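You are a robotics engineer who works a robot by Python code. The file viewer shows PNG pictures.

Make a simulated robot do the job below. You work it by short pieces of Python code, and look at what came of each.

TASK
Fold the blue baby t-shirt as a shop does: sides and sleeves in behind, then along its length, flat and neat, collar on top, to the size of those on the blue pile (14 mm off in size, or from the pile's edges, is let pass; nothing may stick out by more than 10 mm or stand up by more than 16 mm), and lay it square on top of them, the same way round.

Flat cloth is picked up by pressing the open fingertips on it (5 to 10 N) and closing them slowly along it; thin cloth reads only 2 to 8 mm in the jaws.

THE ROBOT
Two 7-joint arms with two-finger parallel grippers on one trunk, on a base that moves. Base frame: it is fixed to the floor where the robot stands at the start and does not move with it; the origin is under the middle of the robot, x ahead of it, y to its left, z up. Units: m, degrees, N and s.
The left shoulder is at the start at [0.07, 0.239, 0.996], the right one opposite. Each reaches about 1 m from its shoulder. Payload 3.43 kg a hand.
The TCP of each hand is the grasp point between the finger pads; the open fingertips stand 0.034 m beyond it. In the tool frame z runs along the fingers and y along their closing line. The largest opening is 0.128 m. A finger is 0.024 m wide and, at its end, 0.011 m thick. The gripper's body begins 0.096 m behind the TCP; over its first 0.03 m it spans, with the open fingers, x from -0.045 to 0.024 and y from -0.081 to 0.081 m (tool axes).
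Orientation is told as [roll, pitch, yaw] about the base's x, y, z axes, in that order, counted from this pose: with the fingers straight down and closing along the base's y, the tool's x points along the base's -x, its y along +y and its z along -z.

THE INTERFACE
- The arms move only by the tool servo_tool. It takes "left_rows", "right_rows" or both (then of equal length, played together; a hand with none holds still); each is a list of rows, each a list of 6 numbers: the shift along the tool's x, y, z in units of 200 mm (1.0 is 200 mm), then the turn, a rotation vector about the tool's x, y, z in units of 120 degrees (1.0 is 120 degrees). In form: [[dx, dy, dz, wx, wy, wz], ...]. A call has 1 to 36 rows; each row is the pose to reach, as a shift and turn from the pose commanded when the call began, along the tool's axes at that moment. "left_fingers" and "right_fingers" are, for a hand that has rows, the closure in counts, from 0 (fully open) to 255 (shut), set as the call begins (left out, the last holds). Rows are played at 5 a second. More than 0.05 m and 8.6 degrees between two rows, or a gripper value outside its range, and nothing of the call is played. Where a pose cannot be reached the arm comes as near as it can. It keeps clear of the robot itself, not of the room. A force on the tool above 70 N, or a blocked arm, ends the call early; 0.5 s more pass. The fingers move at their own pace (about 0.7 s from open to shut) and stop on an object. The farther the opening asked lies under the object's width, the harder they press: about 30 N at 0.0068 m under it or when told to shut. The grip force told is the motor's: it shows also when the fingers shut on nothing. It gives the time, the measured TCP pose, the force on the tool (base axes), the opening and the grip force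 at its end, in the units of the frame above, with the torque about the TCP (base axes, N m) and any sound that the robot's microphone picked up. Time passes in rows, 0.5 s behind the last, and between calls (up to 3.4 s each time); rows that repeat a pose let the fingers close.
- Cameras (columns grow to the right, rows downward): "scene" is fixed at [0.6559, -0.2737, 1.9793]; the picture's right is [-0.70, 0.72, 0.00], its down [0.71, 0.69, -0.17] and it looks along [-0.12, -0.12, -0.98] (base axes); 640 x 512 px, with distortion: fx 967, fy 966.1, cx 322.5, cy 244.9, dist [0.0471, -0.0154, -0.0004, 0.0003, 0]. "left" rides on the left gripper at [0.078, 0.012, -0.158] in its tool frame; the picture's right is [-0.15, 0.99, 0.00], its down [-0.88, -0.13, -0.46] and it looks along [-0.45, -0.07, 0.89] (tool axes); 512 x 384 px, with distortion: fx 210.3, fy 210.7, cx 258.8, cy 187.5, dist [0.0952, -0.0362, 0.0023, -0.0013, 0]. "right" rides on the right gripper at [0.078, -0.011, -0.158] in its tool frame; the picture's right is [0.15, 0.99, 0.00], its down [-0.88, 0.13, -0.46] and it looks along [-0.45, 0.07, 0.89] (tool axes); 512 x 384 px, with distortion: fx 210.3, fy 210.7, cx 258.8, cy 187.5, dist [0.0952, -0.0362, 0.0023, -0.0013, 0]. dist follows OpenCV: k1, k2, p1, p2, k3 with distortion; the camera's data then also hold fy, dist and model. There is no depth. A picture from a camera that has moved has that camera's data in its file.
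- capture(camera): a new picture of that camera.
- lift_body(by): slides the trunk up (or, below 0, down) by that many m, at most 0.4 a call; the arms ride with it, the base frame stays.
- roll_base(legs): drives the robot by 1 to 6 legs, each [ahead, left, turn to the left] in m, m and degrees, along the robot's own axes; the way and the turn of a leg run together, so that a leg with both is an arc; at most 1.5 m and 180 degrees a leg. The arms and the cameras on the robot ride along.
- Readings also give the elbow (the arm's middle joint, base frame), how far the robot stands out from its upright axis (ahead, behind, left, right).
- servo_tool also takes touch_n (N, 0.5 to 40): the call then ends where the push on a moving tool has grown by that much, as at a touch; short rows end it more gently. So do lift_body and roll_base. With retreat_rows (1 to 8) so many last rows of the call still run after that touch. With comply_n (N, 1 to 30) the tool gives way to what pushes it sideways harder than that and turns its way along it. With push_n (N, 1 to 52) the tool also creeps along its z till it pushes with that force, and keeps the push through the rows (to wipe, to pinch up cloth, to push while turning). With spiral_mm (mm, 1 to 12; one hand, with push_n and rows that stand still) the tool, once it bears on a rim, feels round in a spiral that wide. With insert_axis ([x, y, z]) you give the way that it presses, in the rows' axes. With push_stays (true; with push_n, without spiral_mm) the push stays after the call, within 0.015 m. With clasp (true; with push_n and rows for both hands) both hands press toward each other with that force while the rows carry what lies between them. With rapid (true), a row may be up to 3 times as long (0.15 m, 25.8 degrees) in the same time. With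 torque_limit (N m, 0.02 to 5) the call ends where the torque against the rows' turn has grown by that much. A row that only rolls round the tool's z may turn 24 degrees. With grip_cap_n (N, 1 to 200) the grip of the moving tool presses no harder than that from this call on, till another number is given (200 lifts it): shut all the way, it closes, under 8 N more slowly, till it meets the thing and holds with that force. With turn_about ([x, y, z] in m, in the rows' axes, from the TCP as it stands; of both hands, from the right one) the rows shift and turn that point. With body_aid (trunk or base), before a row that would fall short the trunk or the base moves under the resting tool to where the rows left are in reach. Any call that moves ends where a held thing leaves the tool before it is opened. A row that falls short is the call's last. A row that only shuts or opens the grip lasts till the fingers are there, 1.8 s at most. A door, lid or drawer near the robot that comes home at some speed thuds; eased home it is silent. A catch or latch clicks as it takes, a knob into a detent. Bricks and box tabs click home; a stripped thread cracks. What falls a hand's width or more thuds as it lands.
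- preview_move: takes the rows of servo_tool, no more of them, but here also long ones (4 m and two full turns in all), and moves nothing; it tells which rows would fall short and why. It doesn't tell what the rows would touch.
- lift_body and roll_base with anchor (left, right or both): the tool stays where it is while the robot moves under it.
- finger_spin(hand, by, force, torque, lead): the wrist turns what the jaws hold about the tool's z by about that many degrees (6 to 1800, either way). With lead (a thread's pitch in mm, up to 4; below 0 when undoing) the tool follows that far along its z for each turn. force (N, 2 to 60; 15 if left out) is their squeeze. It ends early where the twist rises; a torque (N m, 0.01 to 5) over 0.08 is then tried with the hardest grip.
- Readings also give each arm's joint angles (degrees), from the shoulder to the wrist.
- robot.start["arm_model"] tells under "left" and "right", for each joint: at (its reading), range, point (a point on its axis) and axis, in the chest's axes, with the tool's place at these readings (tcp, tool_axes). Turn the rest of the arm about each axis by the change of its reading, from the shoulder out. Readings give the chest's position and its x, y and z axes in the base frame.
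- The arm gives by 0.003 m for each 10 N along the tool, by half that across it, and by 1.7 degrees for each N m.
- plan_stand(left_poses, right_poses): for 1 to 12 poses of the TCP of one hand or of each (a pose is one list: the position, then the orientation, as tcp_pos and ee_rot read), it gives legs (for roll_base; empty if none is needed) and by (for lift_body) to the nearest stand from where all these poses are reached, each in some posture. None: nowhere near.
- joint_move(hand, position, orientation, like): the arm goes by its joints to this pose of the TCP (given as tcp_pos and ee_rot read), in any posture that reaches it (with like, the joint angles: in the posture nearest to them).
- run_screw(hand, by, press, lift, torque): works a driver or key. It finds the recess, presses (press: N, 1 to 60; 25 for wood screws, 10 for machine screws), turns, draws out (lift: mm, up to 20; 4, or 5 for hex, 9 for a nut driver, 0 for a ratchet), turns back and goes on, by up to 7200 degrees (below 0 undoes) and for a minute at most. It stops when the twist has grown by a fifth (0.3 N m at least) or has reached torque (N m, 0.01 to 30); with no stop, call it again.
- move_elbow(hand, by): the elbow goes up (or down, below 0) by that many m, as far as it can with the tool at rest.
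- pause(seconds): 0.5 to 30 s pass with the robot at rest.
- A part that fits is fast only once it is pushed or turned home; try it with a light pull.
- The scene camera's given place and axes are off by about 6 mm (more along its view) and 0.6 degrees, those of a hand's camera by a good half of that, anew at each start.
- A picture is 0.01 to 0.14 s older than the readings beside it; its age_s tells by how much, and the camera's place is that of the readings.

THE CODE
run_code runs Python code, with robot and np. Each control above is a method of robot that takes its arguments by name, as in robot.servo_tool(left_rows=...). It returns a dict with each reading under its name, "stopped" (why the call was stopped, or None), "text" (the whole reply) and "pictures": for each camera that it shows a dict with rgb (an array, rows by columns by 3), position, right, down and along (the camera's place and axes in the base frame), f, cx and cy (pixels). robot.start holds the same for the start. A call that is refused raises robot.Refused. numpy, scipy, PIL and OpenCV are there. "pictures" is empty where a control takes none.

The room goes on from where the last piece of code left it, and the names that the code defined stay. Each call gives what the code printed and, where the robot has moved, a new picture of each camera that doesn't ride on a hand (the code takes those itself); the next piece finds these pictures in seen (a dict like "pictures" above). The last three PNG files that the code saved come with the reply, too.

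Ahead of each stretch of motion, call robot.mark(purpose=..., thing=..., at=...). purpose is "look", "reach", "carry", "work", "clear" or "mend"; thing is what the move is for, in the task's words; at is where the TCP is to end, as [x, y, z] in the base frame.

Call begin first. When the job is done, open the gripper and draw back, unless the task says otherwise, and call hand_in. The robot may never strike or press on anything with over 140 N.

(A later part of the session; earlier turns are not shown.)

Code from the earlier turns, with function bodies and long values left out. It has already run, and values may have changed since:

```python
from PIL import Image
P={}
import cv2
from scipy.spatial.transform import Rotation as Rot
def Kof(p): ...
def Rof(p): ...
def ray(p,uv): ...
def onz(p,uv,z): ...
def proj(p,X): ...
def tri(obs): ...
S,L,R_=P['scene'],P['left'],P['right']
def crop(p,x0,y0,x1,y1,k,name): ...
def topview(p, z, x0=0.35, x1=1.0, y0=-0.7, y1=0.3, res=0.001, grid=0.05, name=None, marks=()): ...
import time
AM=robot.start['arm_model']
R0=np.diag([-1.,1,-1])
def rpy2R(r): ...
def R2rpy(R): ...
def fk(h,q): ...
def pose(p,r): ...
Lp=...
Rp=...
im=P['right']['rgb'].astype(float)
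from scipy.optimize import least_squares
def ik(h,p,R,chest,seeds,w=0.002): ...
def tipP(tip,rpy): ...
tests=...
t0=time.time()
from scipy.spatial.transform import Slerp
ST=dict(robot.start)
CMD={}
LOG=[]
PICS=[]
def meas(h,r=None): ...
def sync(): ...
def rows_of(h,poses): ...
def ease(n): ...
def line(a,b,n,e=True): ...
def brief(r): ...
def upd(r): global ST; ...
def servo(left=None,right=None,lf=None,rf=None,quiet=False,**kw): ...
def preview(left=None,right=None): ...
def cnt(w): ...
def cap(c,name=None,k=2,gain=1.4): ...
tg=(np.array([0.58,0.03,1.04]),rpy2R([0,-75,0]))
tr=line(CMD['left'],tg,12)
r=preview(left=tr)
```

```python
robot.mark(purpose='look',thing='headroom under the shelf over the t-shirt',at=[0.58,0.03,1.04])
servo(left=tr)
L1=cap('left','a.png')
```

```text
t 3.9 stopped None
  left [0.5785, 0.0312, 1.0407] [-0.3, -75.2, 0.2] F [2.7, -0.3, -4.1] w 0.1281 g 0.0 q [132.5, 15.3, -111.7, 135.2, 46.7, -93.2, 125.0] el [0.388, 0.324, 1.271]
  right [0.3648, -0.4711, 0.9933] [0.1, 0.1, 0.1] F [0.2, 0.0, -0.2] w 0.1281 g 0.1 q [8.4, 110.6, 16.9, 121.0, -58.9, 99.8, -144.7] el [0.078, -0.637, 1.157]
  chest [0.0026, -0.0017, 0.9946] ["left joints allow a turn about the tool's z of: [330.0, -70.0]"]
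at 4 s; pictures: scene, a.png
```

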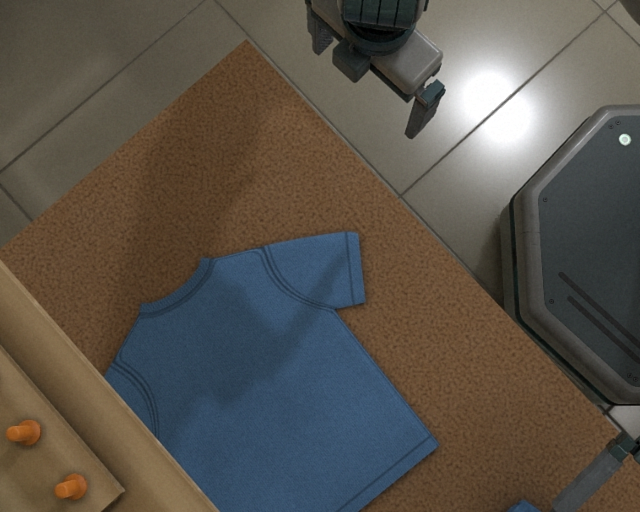

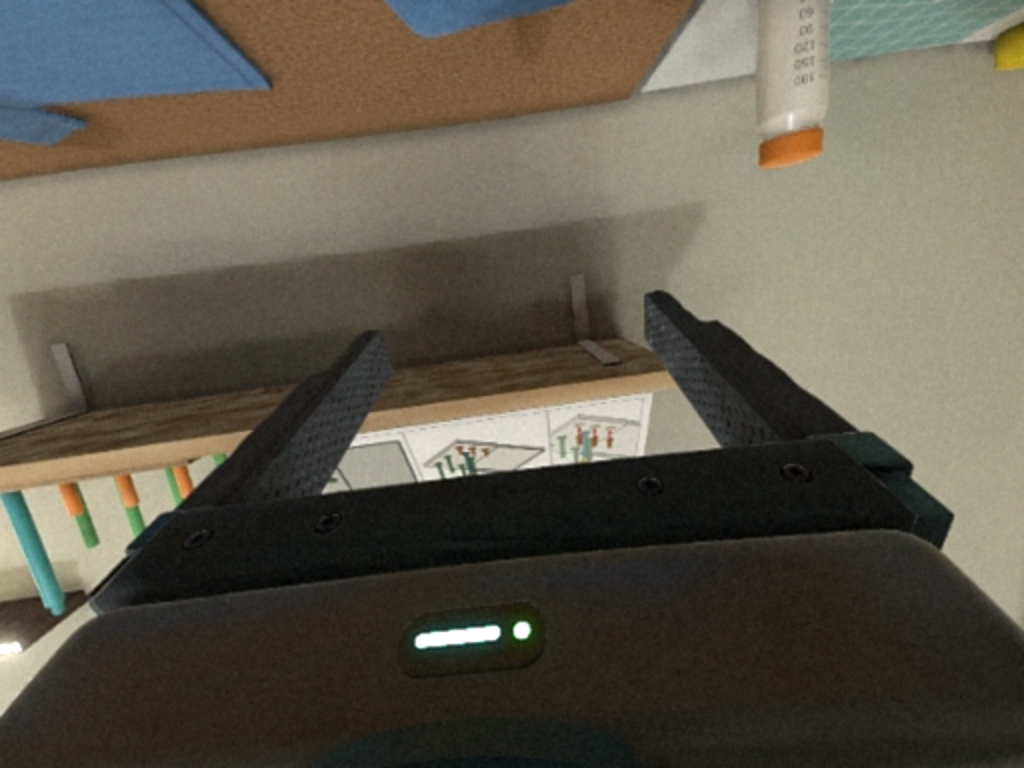

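```python
# plane through the scene camera and the shelf's top front edge
o,d1=ray(S,(0,260));_,d2=ray(S,(219,511));n=np.cross(d1,d2)
def hitpl(p,uv,o0,n):
    o,d=ray(p,uv);return o+d*((o0-o)@n)/(d@n)
for uv in [(250,205.5),(330,195),(100,229),(10,245)]:print('top edge',hitpl(L1,uv,o,n).round(3))
for uv in [(250,197),(325,186),(100,219),(10,232)]:print('bottom edge',hitpl(L1,uv,o,n).round(3))
a=onz(L1,(5,90),0.78);b=onz(L1,(310,49),0.78);print('wall',a,b)
nw=np.cross(b-a,[0,0,1])
for nm,uv in [('junction',(250,177.5)),('brL bottom',(288,138)),('brL top',(291,170)),('brR bottom',(30,172)),('brR top',(41,204))]:print(nm,hitpl(L1,uv,a,nw).round(3))
print('bottle',tri([(L1,(395,76)),(L,(508,248))]))
topview(L1,0.78,name='a.png',res=0.0008,x1=1.05);
```

```text
top edge [ 0.792 -0.005  1.12 ]
top edge [0.801 0.147 1.121]
top edge [ 0.775 -0.285  1.122]
top edge [ 0.765 -0.446  1.127]
bottom edge [ 0.794 -0.003  1.104]
bottom edge [0.803 0.14  1.103]
bottom edge [ 0.778 -0.282  1.104]
bottom edge [ 0.769 -0.441  1.104]
wall [ 1.01975999 -0.63481646  0.78      ] [1.07687361 0.1916301  0.78      ]
junction [ 1.062 -0.026  1.109]
brL bottom [1.071 0.107 1.006]
brL top [1.071 0.106 1.104]
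brR bottom [ 1.019 -0.646  1.002]
brR top [ 1.019 -0.649  1.098]
bottle (array([0.83784968, 0.27727013, 0.92523337]), [0.005297559961722849, 0.0052975599617228995])
at 4 s; pictures: a.png
```

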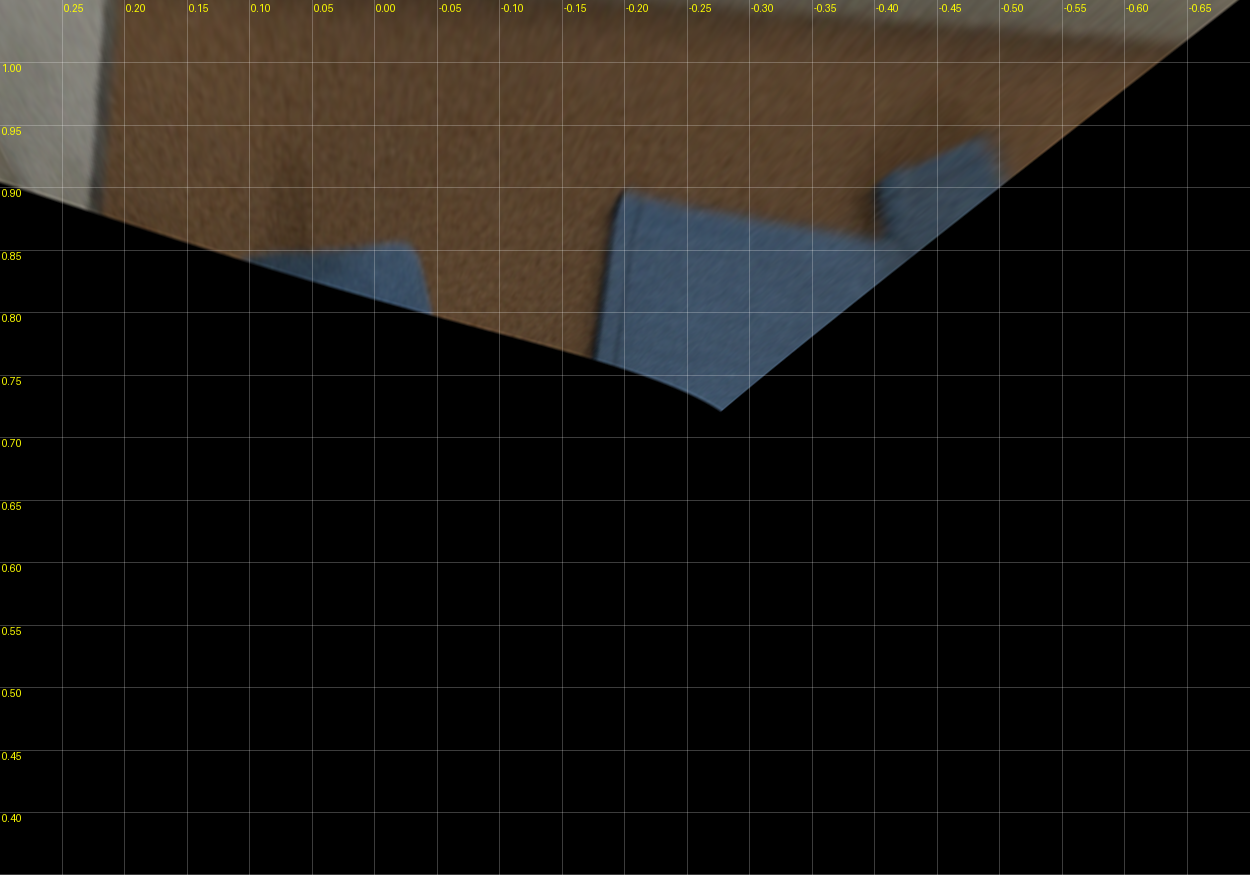

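```python
robot.mark(purpose='reach',thing='blue baby t-shirt, far hem corner',at=[0.57,0.03,0.99])
tg=(np.array([0.57,0.03,0.99]),rpy2R([0,-30,-4]))
servo(left=line(CMD['left'],tg,8))
L2=cap('left','a.png')
topview(L2,0.85,name='b.png',res=0.0004,x0=0.48,x1=0.8,y0=-0.1,y1=0.24,grid=0.02);
```

```text
t 5.9 stopped None
  left [0.568, 0.0311, 0.9912] [0.0, -30.2, -4.1] F [0.8, 0.9, -0.7] w 0.1281 g 0.1 q [128.6, 22.2, -102.9, 115.5, 92.8, -75.8, 88.6] el [0.394, 0.372, 1.245]
  right [0.3649, -0.4711, 0.9932] [0.1, 0.1, 0.1] F [0.2, -0.1, 0.1] w 0.1281 g 0.0 q [8.4, 110.4, 16.8, 121.2, -59.0, 99.8, -144.7] el [0.078, -0.638, 1.157]
  chest [0.0029, -0.0015, 0.9956] ["left joints allow a turn about the tool's z of: [260.0, -80.0]"]
at 6 s; pictures: scene, a.png, b.png
```

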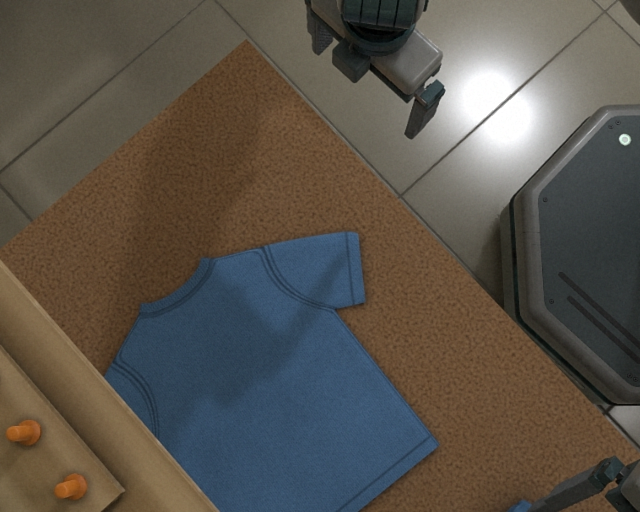

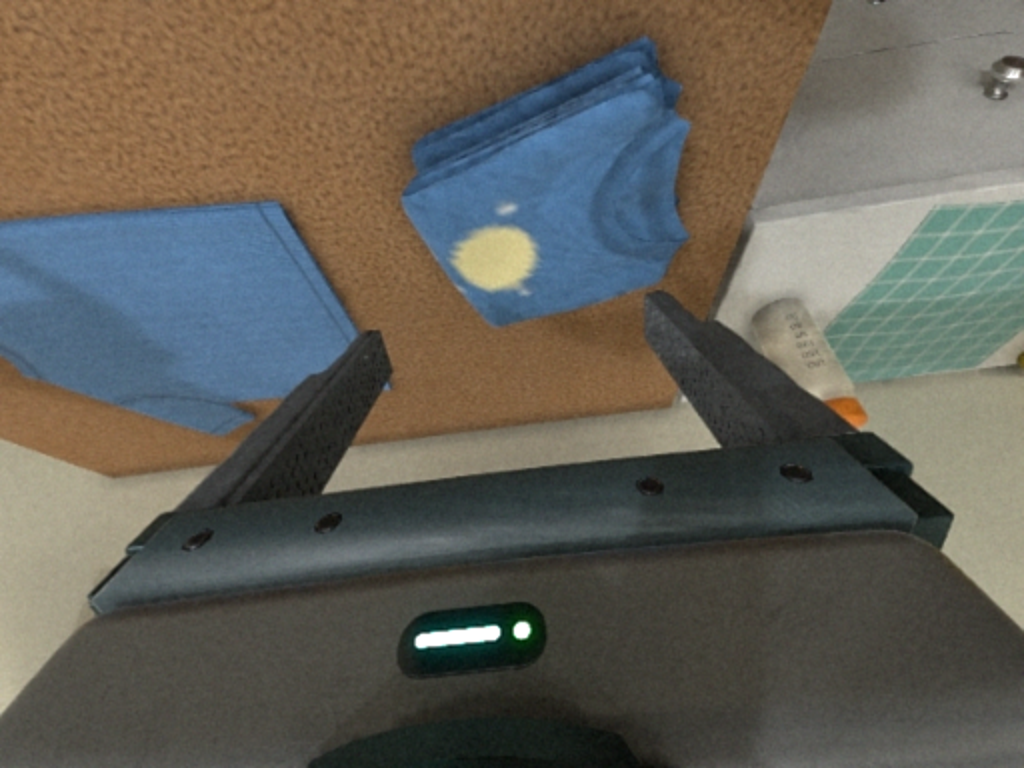

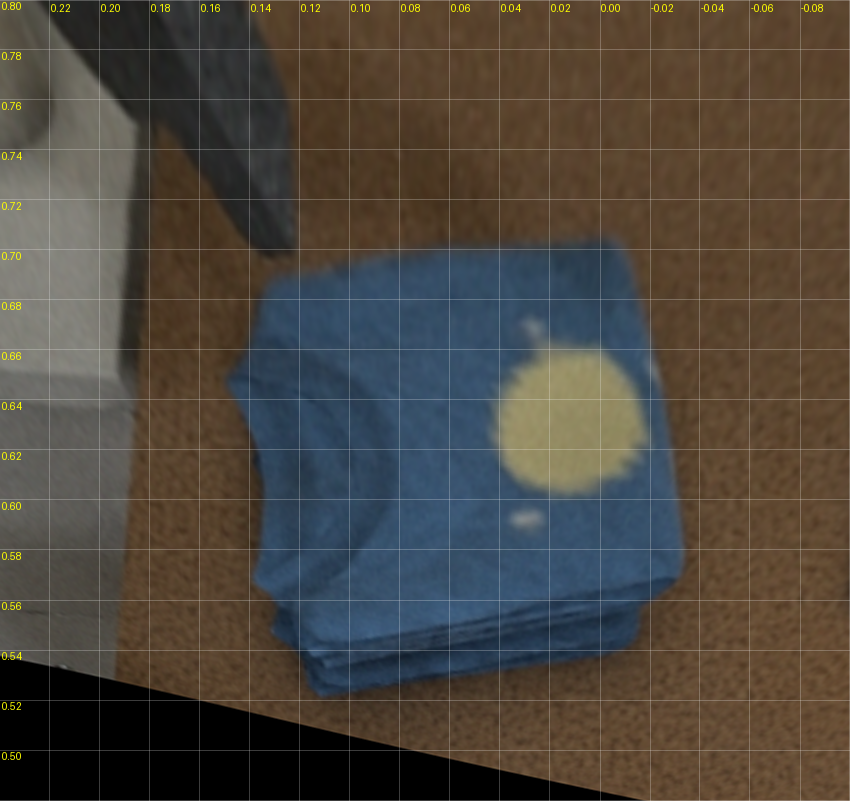

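```python
for nm,a,b in [('star',(302.3,70.2),(253.3,104.2)),('star2',(302.5,133),(262,145.5)),('collar n',(399.5,30),(345,62)),('collar f',(397,108),(344,118.5)),('far corner',(279,161.5),(248,162.5)),('hem',(182,87),(139.5,101))]:
    print(nm,tri([(L,a),(L2,b)]))
robot.mark(purpose='reach',thing='blue baby t-shirt',at=[0.57,-0.17,0.99])
r=robot.roll_base(legs=[[0.0,-0.2,0.0]]);upd(r);sync();brief(r);print(r['robot x, y, heading'])
L3=cap('left','a.png');R1=cap('right','b.png')
```

```text
star (array([0.58898942, 0.02999878, 0.85514436]), [0.0002788652519037728, 0.00027886525190364995])
star2 (array([0.66288675, 0.02713596, 0.85525137]), [0.00033670109511911627, 0.000336701095119108])
collar n (array([0.56795083, 0.13868535, 0.85046168]), [0.00024201077050732623, 0.0002420107705073075])
collar f (array([0.65199946, 0.1510713 , 0.84649404]), [8.850333829607132e-05, 8.85033382960579e-05])
far corner (array([ 0.70192928, -0.00679271,  0.8496548 ]), [0.0022792572611269966, 0.002279257261127037])
hem (array([ 0.58536625, -0.13562093,  0.79887471]), [0.0007342487200548692, 0.0007342487200549037])
t 8.2 stopped None
  left [0.5684, -0.1669, 0.9912] [0.0, -30.3, -3.9] F [-0.1, 1.2, -2.3] w 0.1281 g 0.0 q [128.6, 22.3, -102.9, 115.5, 92.7, -75.8, 88.6] el [0.393, 0.173, 1.245]
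  right [0.3671, -0.6701, 0.9935] [0.1, 0.1, 0.3] F [0.0, -0.2, -0.2] w 0.1281 g 0.0 q [8.4, 110.5, 16.8, 121.2, -59.0, 99.8, -144.7] el [0.081, -0.838, 1.158]
  chest [0.0032, -0.202, 0.9956] []
[0.0002, -0.2006, 0.3]
at 8 s; pictures: scene, a.png, b.png
```

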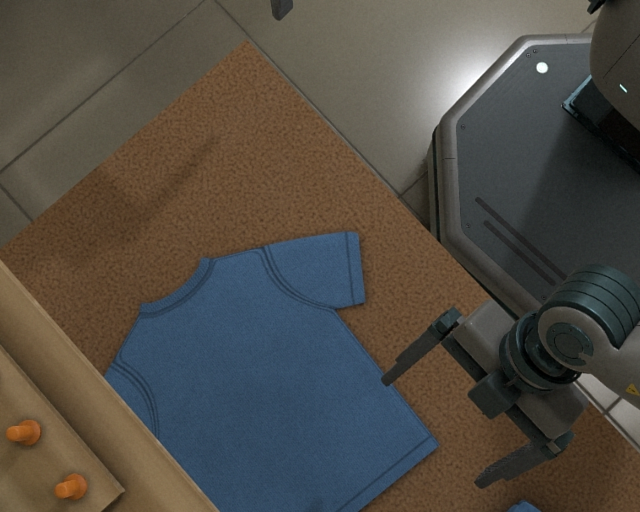

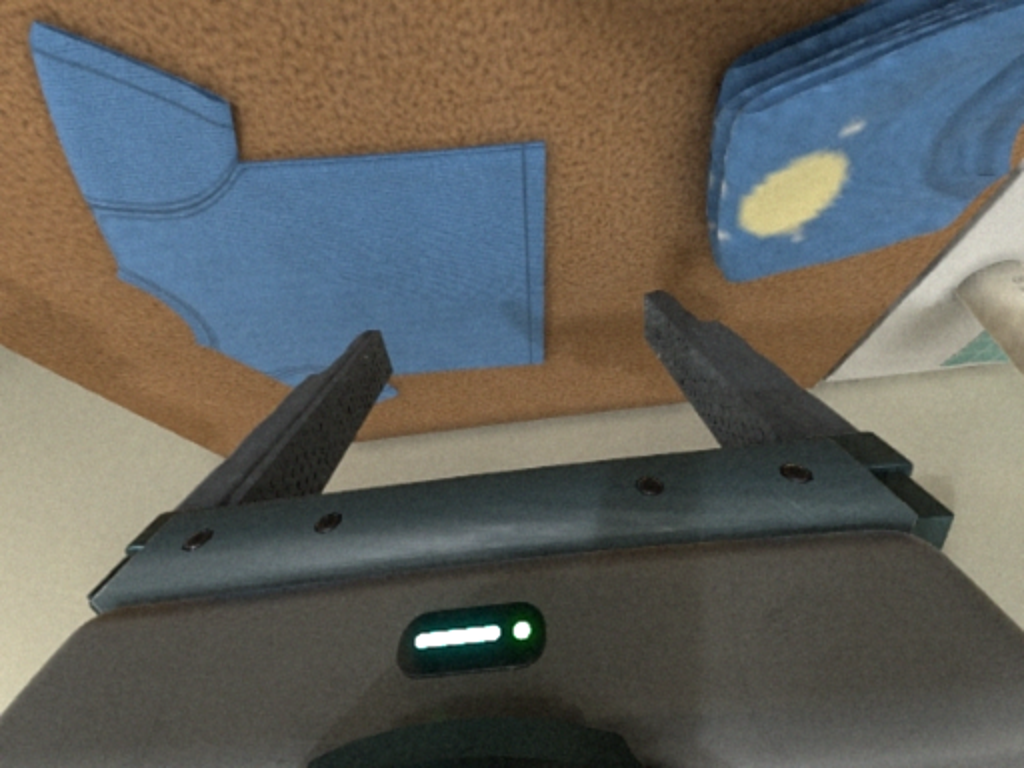

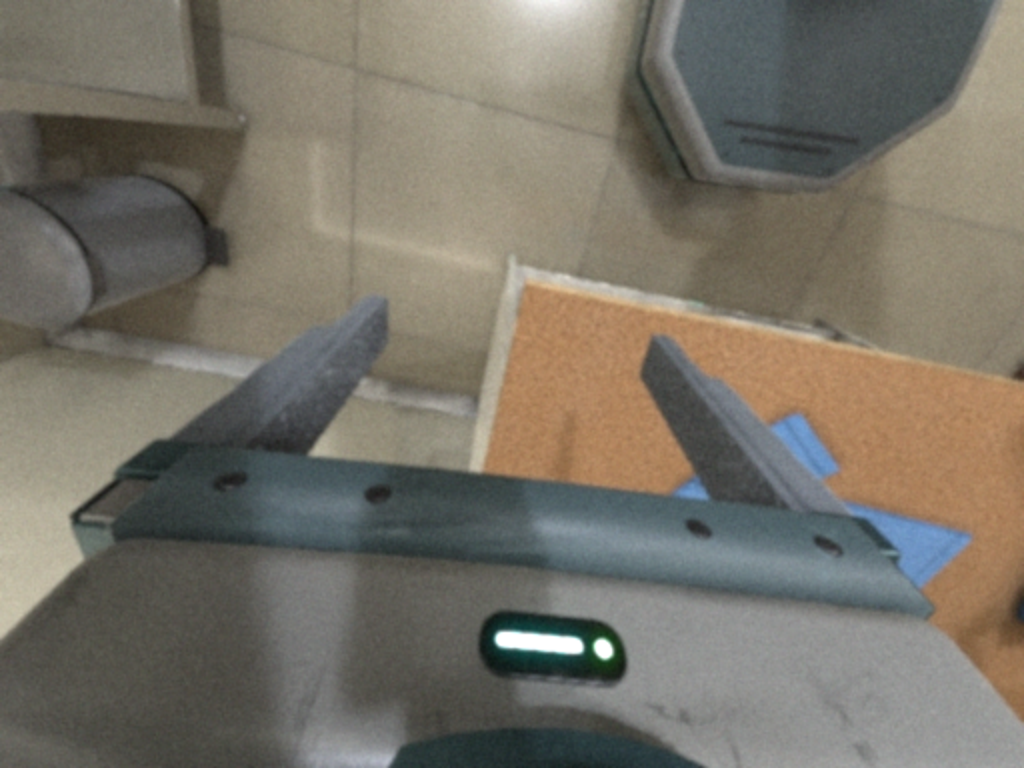

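```python
S0=P['scene']
COR={'scene':np.zeros(6),'left':np.zeros(6),'right':np.zeros(6)}
def fix(p,cor=None):
    c=(cor or COR)[p['cam']];R=Rof(p);q=dict(p)
    Rn=Rot.from_rotvec(c[:3]).as_matrix()@R
    q['right'],q['down'],q['along']=Rn;q['position']=np.array(p['position'])+R.T@c[3:]
    return q
def rays(p,uvs):
    n=cv2.undistortPoints(np.array(uvs,float).reshape(-1,1,2),Kof(p),np.array(p['dist'],float))[:,0]
    return np.c_[n,np.ones(len(n))]
def onzs(p,nn,z):
    d=nn@Rof(p);o=p['position'];return o+d*((z-o[2])/d[:,2])[:,None]
BOX=dict(x0=0.38,x1=1.0,y0=-0.68,y1=0.24,res=0.001)
def prep(p,z):
    im=topview(fix(p),z,**BOX).astype('f4')
    g=im.sum(2);m=((im[...,0]>im[...,2]*1.35)&(im[...,0]>50)).astype('u1')
    m=cv2.morphologyEx(m,cv2.MORPH_CLOSE,np.ones((3,3)))
    hp=cv2.GaussianBlur(g,(0,0),1.3)-cv2.GaussianBlur(g,(0,0),5)
    return hp,cv2.erode(m,np.ones((9,9)))
def match(pa,pb,z,sr=22,hw=18,th=0.55):
    A,ma=prep(pa,z);B,mb=prep(pb,z);out=[]
    for i in range(hw+sr,A.shape[0]-hw-sr,22):
        for j in range(hw+sr,A.shape[1]-hw-sr,22):
            if ma[i-hw:i+hw+1,j-hw:j+hw+1].min()==0 or mb[i,j]==0:continue
            c=cv2.matchTemplate(B[i-hw-sr:i+hw+sr+1,j-hw-sr:j+hw+sr+1],A[i-hw:i+hw+1,j-hw:j+hw+1],cv2.TM_CCOEFF_NORMED)
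            a,b=np.unravel_index(c.argmax(),c.shape)
            if c[a,b]<th or min(a,b)==0 or max(a,b)==2*sr:continue
            da=0.5*(c[a-1,b]-c[a+1,b])/(c[a-1,b]-2*c[a,b]+c[a+1,b]);db=0.5*(c[a,b-1]-c[a,b+1])/(c[a,b-1]-2*c[a,b]+c[a,b+1])
            Xa=[1.0-i*.001,0.24-j*.001,z];Xb=[1.0-(i+a+da-sr)*.001,0.24-(j+b+db-sr)*.001,z]
            out.append(np.r_[proj(fix(pa),Xa)[0],proj(fix(pb),Xb)[0]])
    return np.array(out)
def build(views,z,**k):
    M=[]
    for i in range(len(views)):
        for j in range(i+1,len(views)):
            m=match(views[i],views[j],z,**k)
            if len(m)>=5:M.append((views[i],views[j],rays(views[i],m[:,:2]),rays(views[j],m[:,2:])))
            print((i,j,len(m)),end=' ')
    print();return M
def solve(M,z0,zs=0.02):
    def un(x):return {'scene':x[:6],'left':x[6:12],'right':x[12:18]},x[18]
    sg=np.r_[[0.008]*3,[0.005]*3,[0.005]*3,[0.003]*3,[0.005]*3,[0.003]*3]
    def f(x):
        cor,z=un(x);r=[x[:18]/sg,[(z-z0)/zs]]
        for a,b,na,nb in M:
            e=(onzs(fix(a,cor),na,z)-onzs(fix(b,cor),nb,z))[:,:2].ravel()/0.001
            e=np.sign(e)*np.sqrt(2*np.log1p(e*e/2)*1.0)
            r.append(e*np.sqrt(min(1,12/len(na))))
        return np.concatenate(r)
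    s=least_squares(f,np.r_[COR['scene'],COR['left'],COR['right'],z0],x_scale=0.003)
    cor,z=un(s.x);COR.update(cor)
    for a,b,na,nb in M:
        e=(onzs(fix(a),na,z)-onzs(fix(b),nb,z))[:,:2];print(a['cam'][0]+b['cam'][0],len(na),(np.median(e,0)*1000).round(1),round(np.median(np.linalg.norm(e,axis=1))*1000,1),end=' | ')
    print();print('z',z,{k:(np.degrees(v[:3]).round(2),(v[3:]*1000).round(1)) for k,v in COR.items()});return z
V=[S0,L,L2,L3,R_,R1]
M=build(V,0.80);ZT=solve(M,0.80)
M=build(V,ZT,sr=8);ZT=solve(M,ZT)
```

```text
(0, 1, 26) (0, 2, 26) (0, 3, 13) (0, 4, 45) (0, 5, 30) (1, 2, 60) (1, 3, 44) (1, 4, 0) (1, 5, 1) (2, 3, 36) (2, 4, 2) (2, 5, 0) (3, 4, 0) (3, 5, 2) (4, 5, 6) 
sl 26 [ 0.1 -0.1] 0.2 | sl 26 [0. 0.] 0.2 | sl 13 [-0.2  0. ] 0.2 | sr 45 [-0.1 -0.1] 0.3 | sr 30 [0.1 0.1] 0.3 | ll 60 [0.  0.2] 0.3 | ll 44 [-0.1  0.1] 0.3 | ll 36 [-0.1  0. ] 0.2 | rr 6 [0.5 0.1] 0.6 | 
z 0.7980601759238914 {'scene': (array([ 0.34, -0.29, -0.37]), array([ 1.9,  2.3, -1.3])), 'left': (array([ 0.47, -0.18,  0.3 ]), array([-0.4,  1.2, -4.1])), 'right': (array([ 0.06,  0.02, -0.31]), array([-1.5,  0.4, -2.4]))}
(0, 1, 29) (0, 2, 30) (0, 3, 50) (0, 4, 50) (0, 5, 35) (1, 2, 61) (1, 3, 50) (1, 4, 0) (1, 5, 0) (2, 3, 44) (2, 4, 0) (2, 5, 0) (3, 4, 0) (3, 5, 0) (4, 5, 8) 
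sl 29 [ 0.1 -0.1] 0.2 | sl 30 [0.  0.1] 0.1 | sl 50 [-0.2  0. ] 0.2 | sr 50 [-0.1 -0.1] 0.3 | sr 35 [0.1 0.1] 0.3 | ll 61 [0.  0.1] 0.2 | ll 50 [-0.2  0.1] 0.2 | ll 44 [-0.2  0.1] 0.2 | rr 8 [0.5 0.2] 0.5 | 
z 0.7981230721548678 {'scene': (array([ 0.32, -0.22, -0.33]), array([ 3.2,  2.7, -1.9])), 'left': (array([ 0.43, -0.19,  0.27]), array([-0.5,  1.5, -4. ])), 'right': (array([ 0.09,  0.  , -0.29]), array([-1.9,  0.4, -2.4]))}
at 8 s; pictures: none, as the robot has not moved
```

```python
ZT=0.798
kw=dict(res=0.0005,x0=0.42,x1=0.96,y0=-0.56,y1=-0.1,grid=0.02)
def mosaic(ps,z,name,marks=(),gain=1.5,**kw):
    ims=[topview(fix(p),z,**kw) for p in ps]
    return ims
def tv(p,z,name,gain=1.5,**kw):
    q=fix(p);q['rgb']=np.clip(p['rgb']*gain,0,255).astype('u1');return topview(q,z,name=name,**kw)
tv(S0,ZT+0.003,'a.png',**kw);tv(L3,ZT+0.003,'b.png',**kw);tv(L2,ZT+0.003,'c.png',**kw);
```

```text
at 8 s; pictures: a.png, b.png, c.png
```

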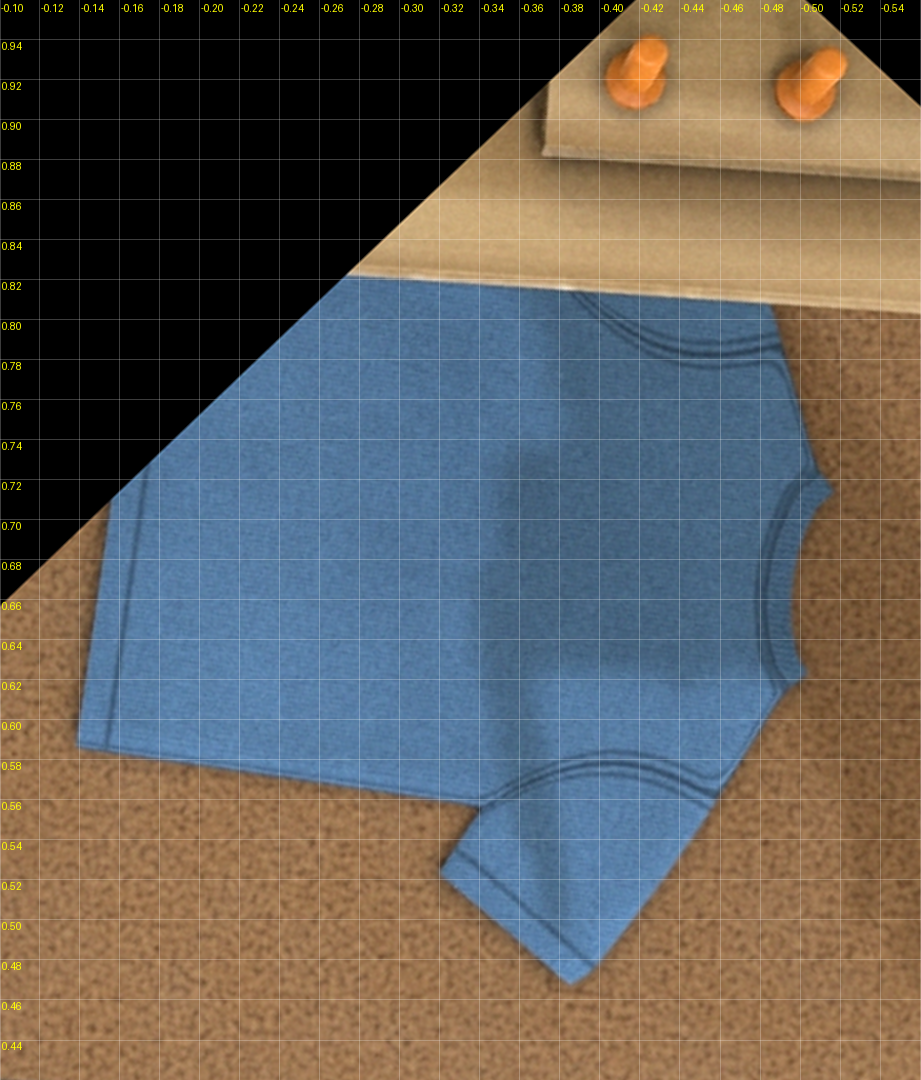

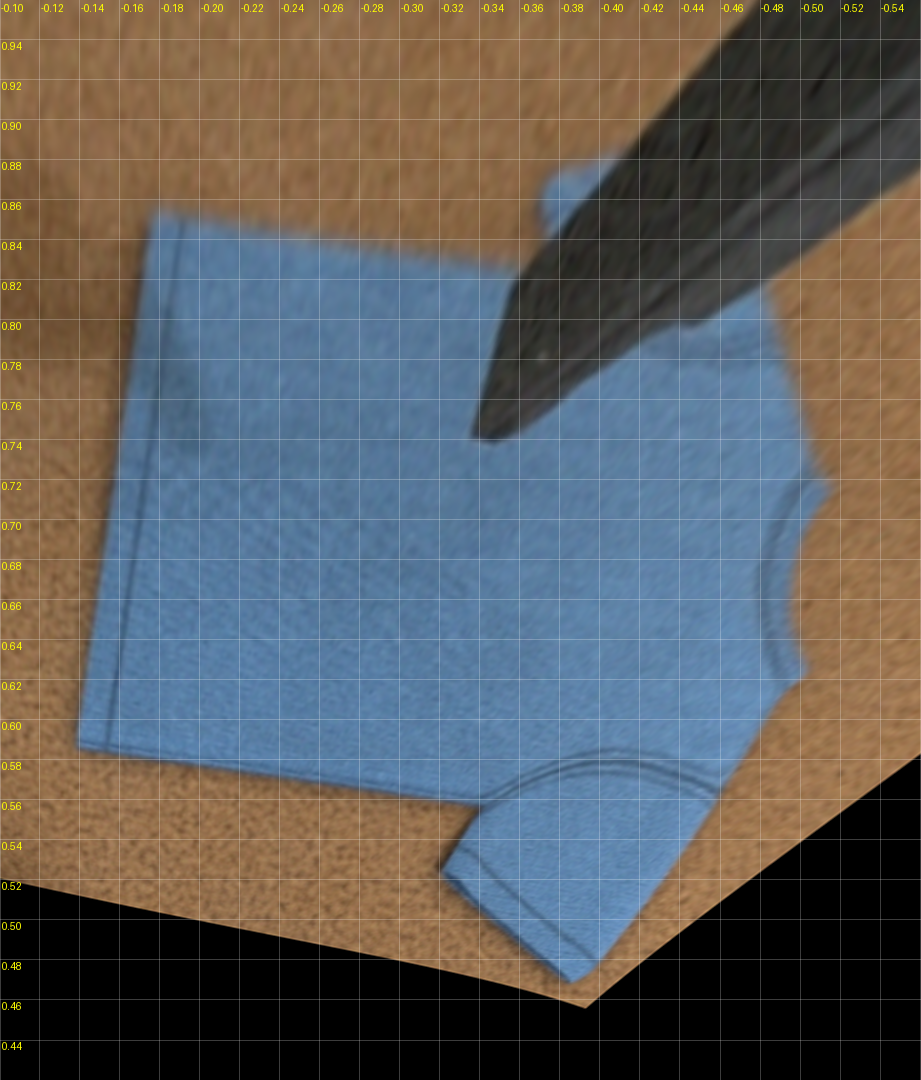

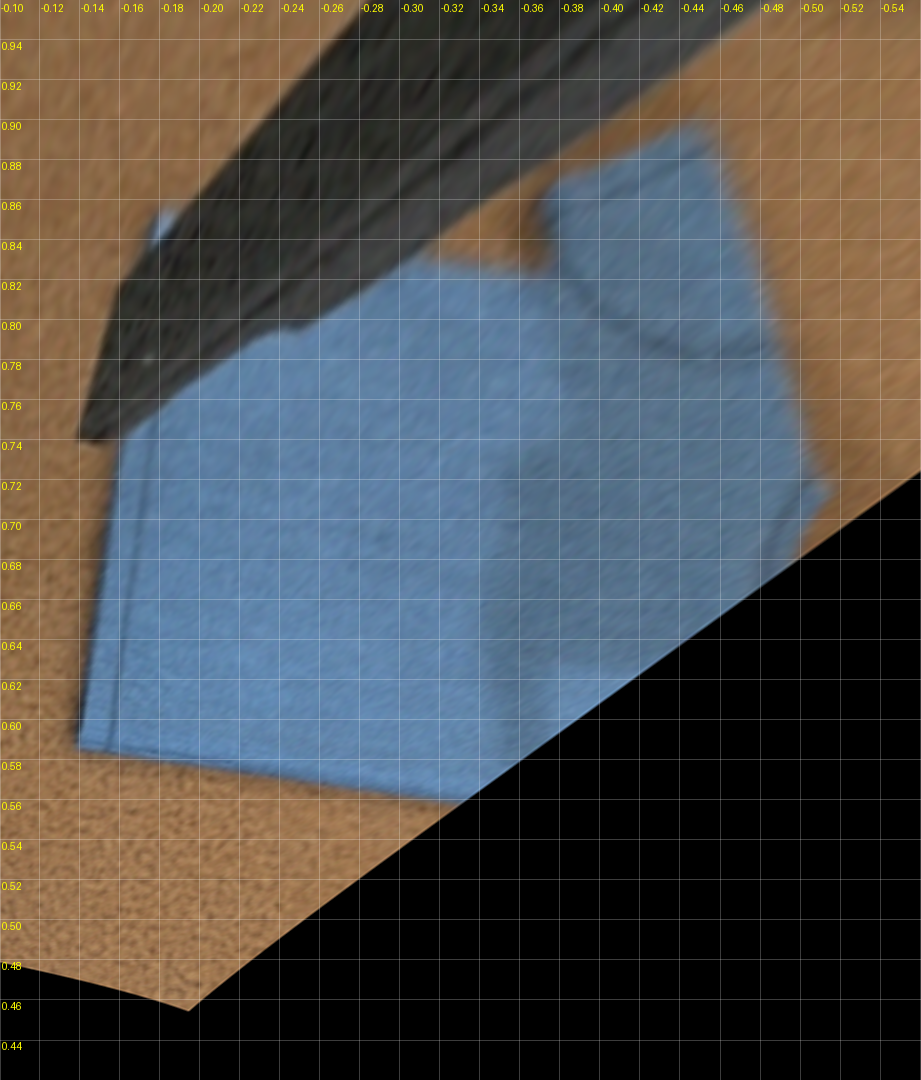

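```python
for nm,obs in [('star',[(L,(302.3,70.2)),(L2,(253.3,104.2)),(L3,(426,64))]),('star2',[(L,(302.5,133)),(L2,(262,145.5)),(L3,(398.5,118))]),('collar n',[(L,(399.5,30)),(L2,(345,62))]),('collar f',[(L,(397,108)),(L2,(344,118.5))]),('far corner',[(L,(279,161.5)),(L2,(248,162.5)),(L3,(367,141))]),('hem',[(L,(182,87)),(L2,(139.5,101)),(L3,(272.3,70.5)),(S0,(438.5,444.5))])]:
    X,e=tri([(fix(p),uv) for p,uv in obs]);print(nm,X.round(4),np.round(e,4))
kw=dict(res=0.0003,x0=0.5,x1=0.74,y0=-0.07,y1=0.19,grid=0.02)
tv(L,0.85,'a.png',**kw);tv(L2,0.85,'b.png',**kw)
im=np.clip(L3['rgb']*1.6,0,255).astype('u1')
Image.fromarray(im).crop((340,0,512,150)).resize((172*6,150*6),Image.BICUBIC).save('c.png')
```

```text
star [0.5904 0.0296 0.8569] [0.0001 0.0001 0.0001]
star2 [0.665  0.0271 0.8575] [0.0002 0.0003 0.0003]
collar n [0.5685 0.1395 0.8517] [0.0001 0.0001]
collar f [0.6533 0.1523 0.8486] [0.0002 0.0002]
far corner [ 0.7024 -0.0063  0.8559] [0.0026 0.0018 0.001 ]
hem [ 0.5878 -0.1379  0.8002] [0.0001 0.0005 0.0005 0.0006]
at 8 s; pictures: a.png, b.png, c.png
```

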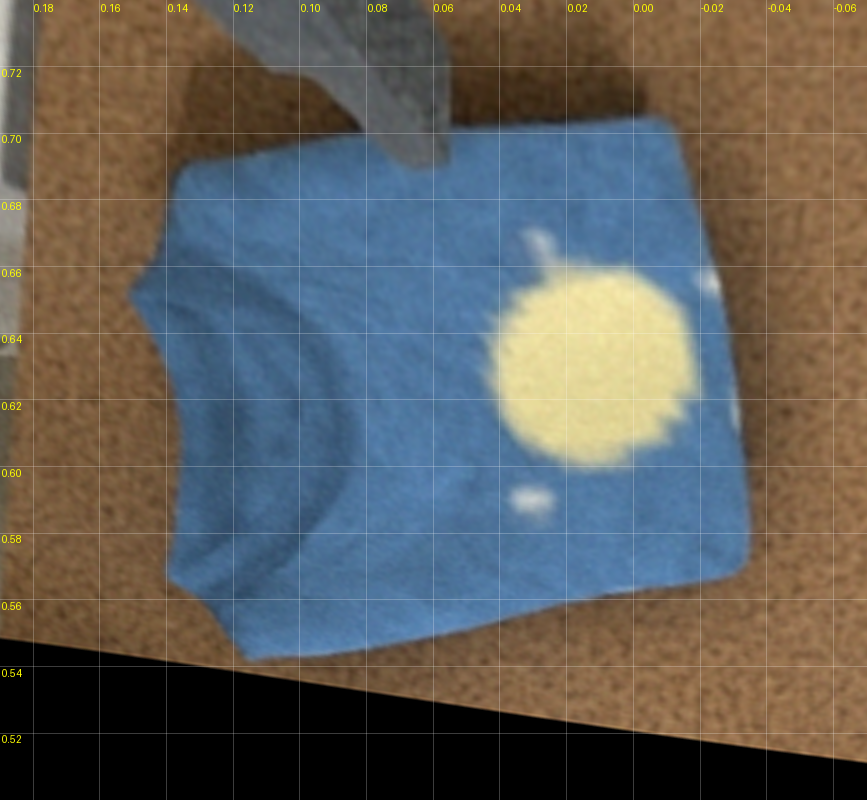

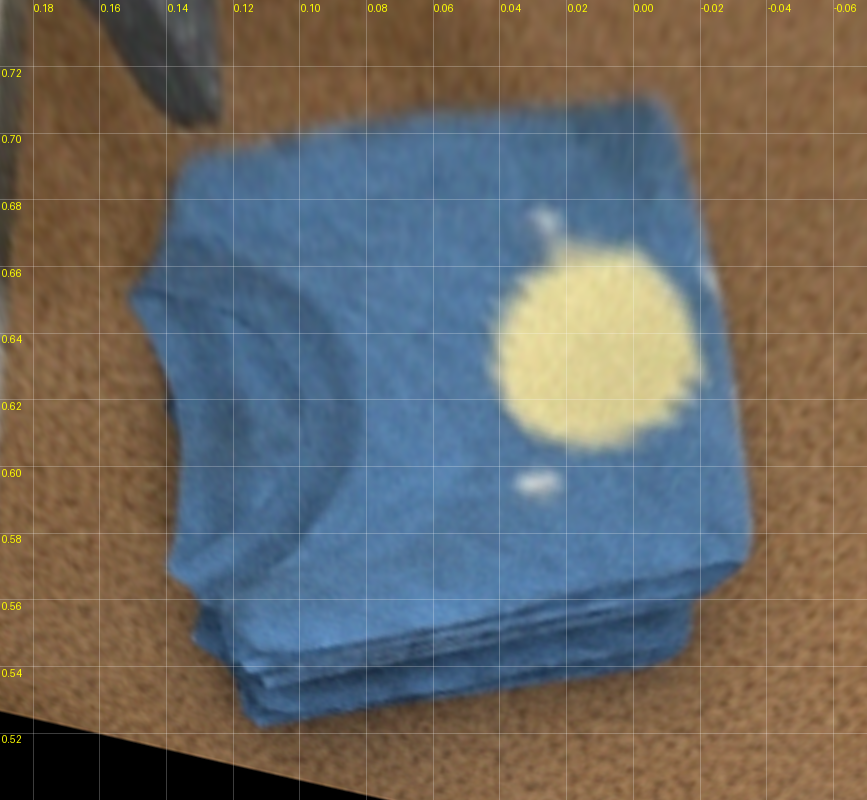

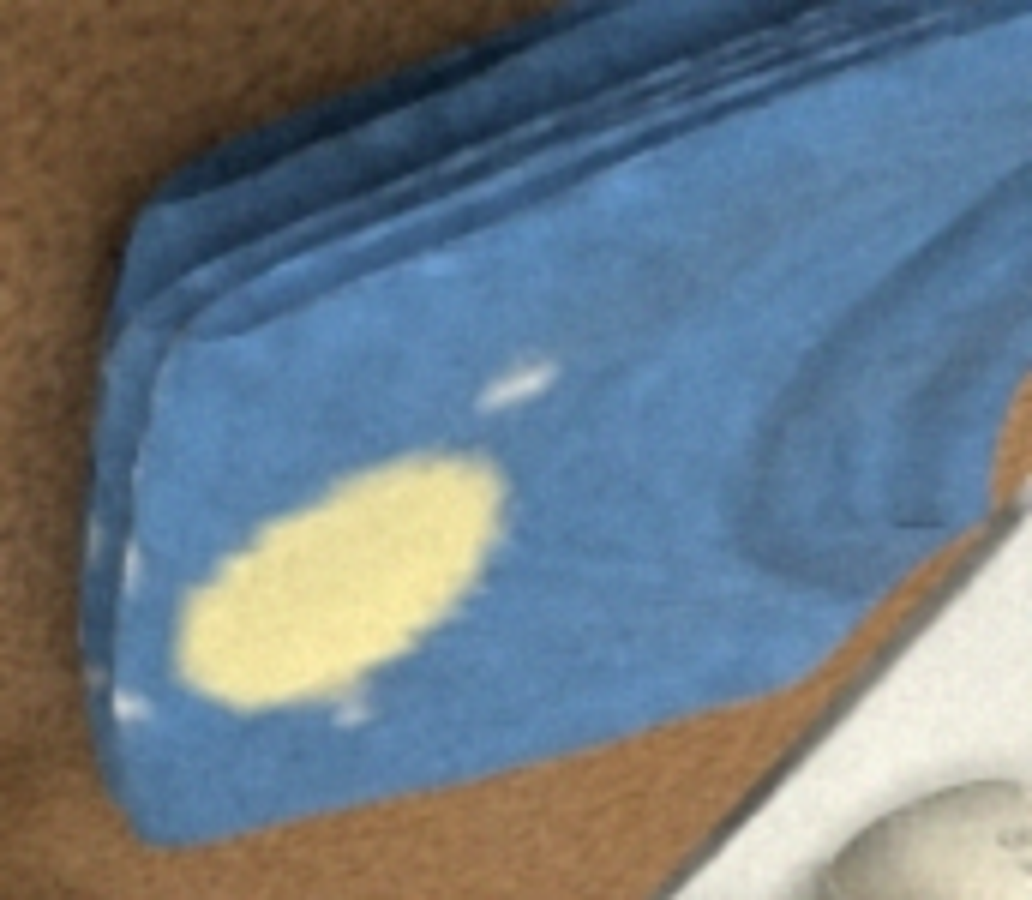

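```python
O=np.array([0.7195,-0.157]);U=np.array([-0.142,-0.990]);U/=np.linalg.norm(U);Vv=np.array([-U[1],U[0]]);print(Vv)
def W(u,v,z): return np.r_[O+u*U+v*Vv,z]
def uv_of(X): d=np.array(X)[:2]-O;return np.array([d@U,d@Vv])
ch=np.array(ST['chest position'])
q0=np.array(ST['right_joint angles'])
pt,Rt=np.array([0.64,-0.47,0.94]),rpy2R([0,-35,15])
sols=[]
for seed in ([100,30,-110,120,-120,90,-90],[110,50,-110,120,-110,90,-100],[80,50,-90,120,-120,90,-100],[40,80,-40,120,-100,90,-100],[0,100,10,120,-100,90,-100]):
    e,q=ik('right',pt,Rt,ch,[np.array(seed,float)],w=1e-5);sols.append(q);print(round(e,4),q.round(0),(fk('right',q)[2][3]+ch).round(2))
for q1 in (sols[0],sols[2]):
  for t in np.linspace(0,1,7):
    p,R,pts=fk('right',q0+(q1-q0)*t);print(round(t,2),(p+ch).round(2),R2rpy(R).round(0),(pts[3]+ch).round(2),(pts[5]+ch).round(2))
g=tipP(W(0.23,0.19,0.83),[0,-38,24])
preview(right=[(pt,Rt),g,tipP(W(0.23,0.07,0.92),[0,-48,5]),tipP(W(0.23,-0.03,0.83),[0,-55,-15])]);
```

```text
[ 0.98986935 -0.14198126]
0.0 [ 105.   57.  -87.  116. -101.   76. -133.] [ 0.32 -0.78  1.07]
0.0 [ 107.   57.  -90.  116. -100.   74. -132.] [ 0.32 -0.78  1.07]
0.0 [  89.   54.  -65.  116. -105.   87. -135.] [ 0.34 -0.77  1.01]
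0.0 [  80.   51.  -53.  116. -108.   94. -138.] [ 0.36 -0.76  0.97]
0.0 [ -30.  142.   27.  116.  -84.   32. -131.] [ 0.27 -0.69  1.28]
0.0 [ 0.36 -0.67  1.  ] [-0. -0.  0.] [ 0.08 -0.84  1.16] [ 0.36 -0.67  1.23]
0.17 [ 0.38 -0.69  0.96] [ 7. -6. -7.] [ 0.06 -0.86  1.09] [ 0.36 -0.72  1.19]
0.33 [ 0.43 -0.69  0.91] [ 14. -11.  -9.] [ 0.09 -0.87  1.02] [ 0.38 -0.73  1.14]
0.5 [ 0.49 -0.65  0.89] [ 17. -16.  -8.] [ 0.14 -0.86  0.98] [ 0.42 -0.71  1.11]
0.67 [ 0.55 -0.59  0.89] [ 17. -21.  -4.] [ 0.21 -0.85  0.98] [ 0.46 -0.65  1.1 ]
0.83 [ 0.6  -0.53  0.91] [ 12. -28.   4.] [ 0.27 -0.82  1.01] [ 0.49 -0.58  1.11]
1.0 [ 0.64 -0.47  0.94] [  0. -35.  15.] [ 0.32 -0.78  1.07] [ 0.51 -0.51  1.13]
0.0 [ 0.36 -0.67  1.  ] [-0. -0.  0.] [ 0.08 -0.84  1.16] [ 0.36 -0.67  1.23]
0.17 [ 0.38 -0.7   0.96] [ 5. -6. -5.] [ 0.07 -0.86  1.09] [ 0.36 -0.72  1.19]
0.33 [ 0.42 -0.69  0.92] [ 10. -11.  -8.] [ 0.09 -0.87  1.02] [ 0.37 -0.73  1.15]
0.5 [ 0.48 -0.67  0.89] [ 14. -16.  -7.] [ 0.14 -0.86  0.97] [ 0.41 -0.71  1.11]
0.67 [ 0.54 -0.61  0.89] [ 14. -21.  -3.] [ 0.21 -0.84  0.95] [ 0.45 -0.66  1.1 ]
0.83 [ 0.6  -0.54  0.9 ] [  9. -28.   4.] [ 0.28 -0.81  0.96] [ 0.49 -0.59  1.11]
1.0 [ 0.64 -0.47  0.94] [  0. -35.  15.] [ 0.34 -0.77  1.01] [ 0.51 -0.51  1.13]
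right hand would fall short: row 2, 4 (row 2: joint 1, 2 at its end (1 is at the shoulder); short by 0.02 m and 1.0 degrees; another posture of the arm reaches the last pose; with body_aid the robot looks for a place from which the rows are in reach)
at 8 s; pictures: scene
```

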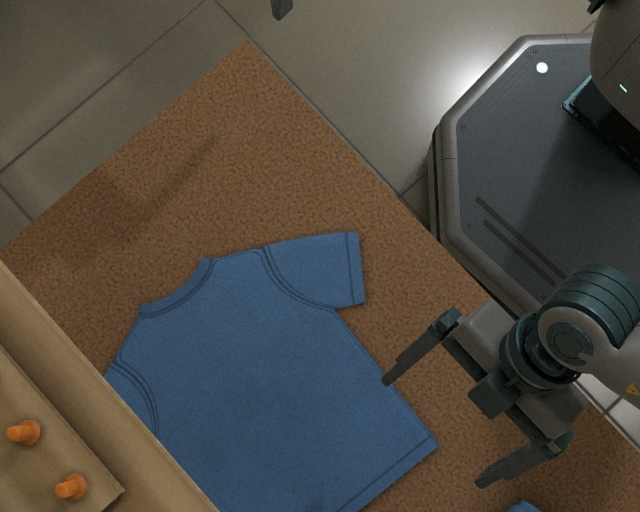

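```python
robot.mark(purpose='reach',thing='far sleeve of the blue baby t-shirt',at=[0.66,-0.46,0.94])
r=robot.joint_move(hand='right',position=[0.66,-0.46,0.94],orientation=[0,-36,15],like=[107,53,-92,113,-100,74,-132]);upd(r);sync();brief(r)
R2=cap('right','a.png')
kw=dict(res=0.0004,x0=0.62,x1=0.96,y0=-0.58,y1=-0.14,grid=0.02)
tv(R2,ZT+0.004,'b.png',**kw);
```

```text
t 14.2 stopped None
  left [0.5684, -0.1672, 0.9912] [0.0, -30.3, -3.9] F [0.3, 0.4, -1.8] w 0.1281 g 0.0 q [128.8, 22.2, -102.9, 115.5, 92.8, -75.9, 88.7] el [0.3919, 0.172, 1.246]
  right [0.66, -0.4598, 0.9401] [0.2, -35.9, 14.8] F [0.3, -0.6, 0.5] w 0.1281 g 0.0 q [105.8, 54.8, -88.3, 114.6, -101.7, 74.3, -132.1] el [0.336, -0.77, 1.071]
  chest [0.0042, -0.2017, 0.9953] []
at 14 s; pictures: scene, a.png, b.png
```

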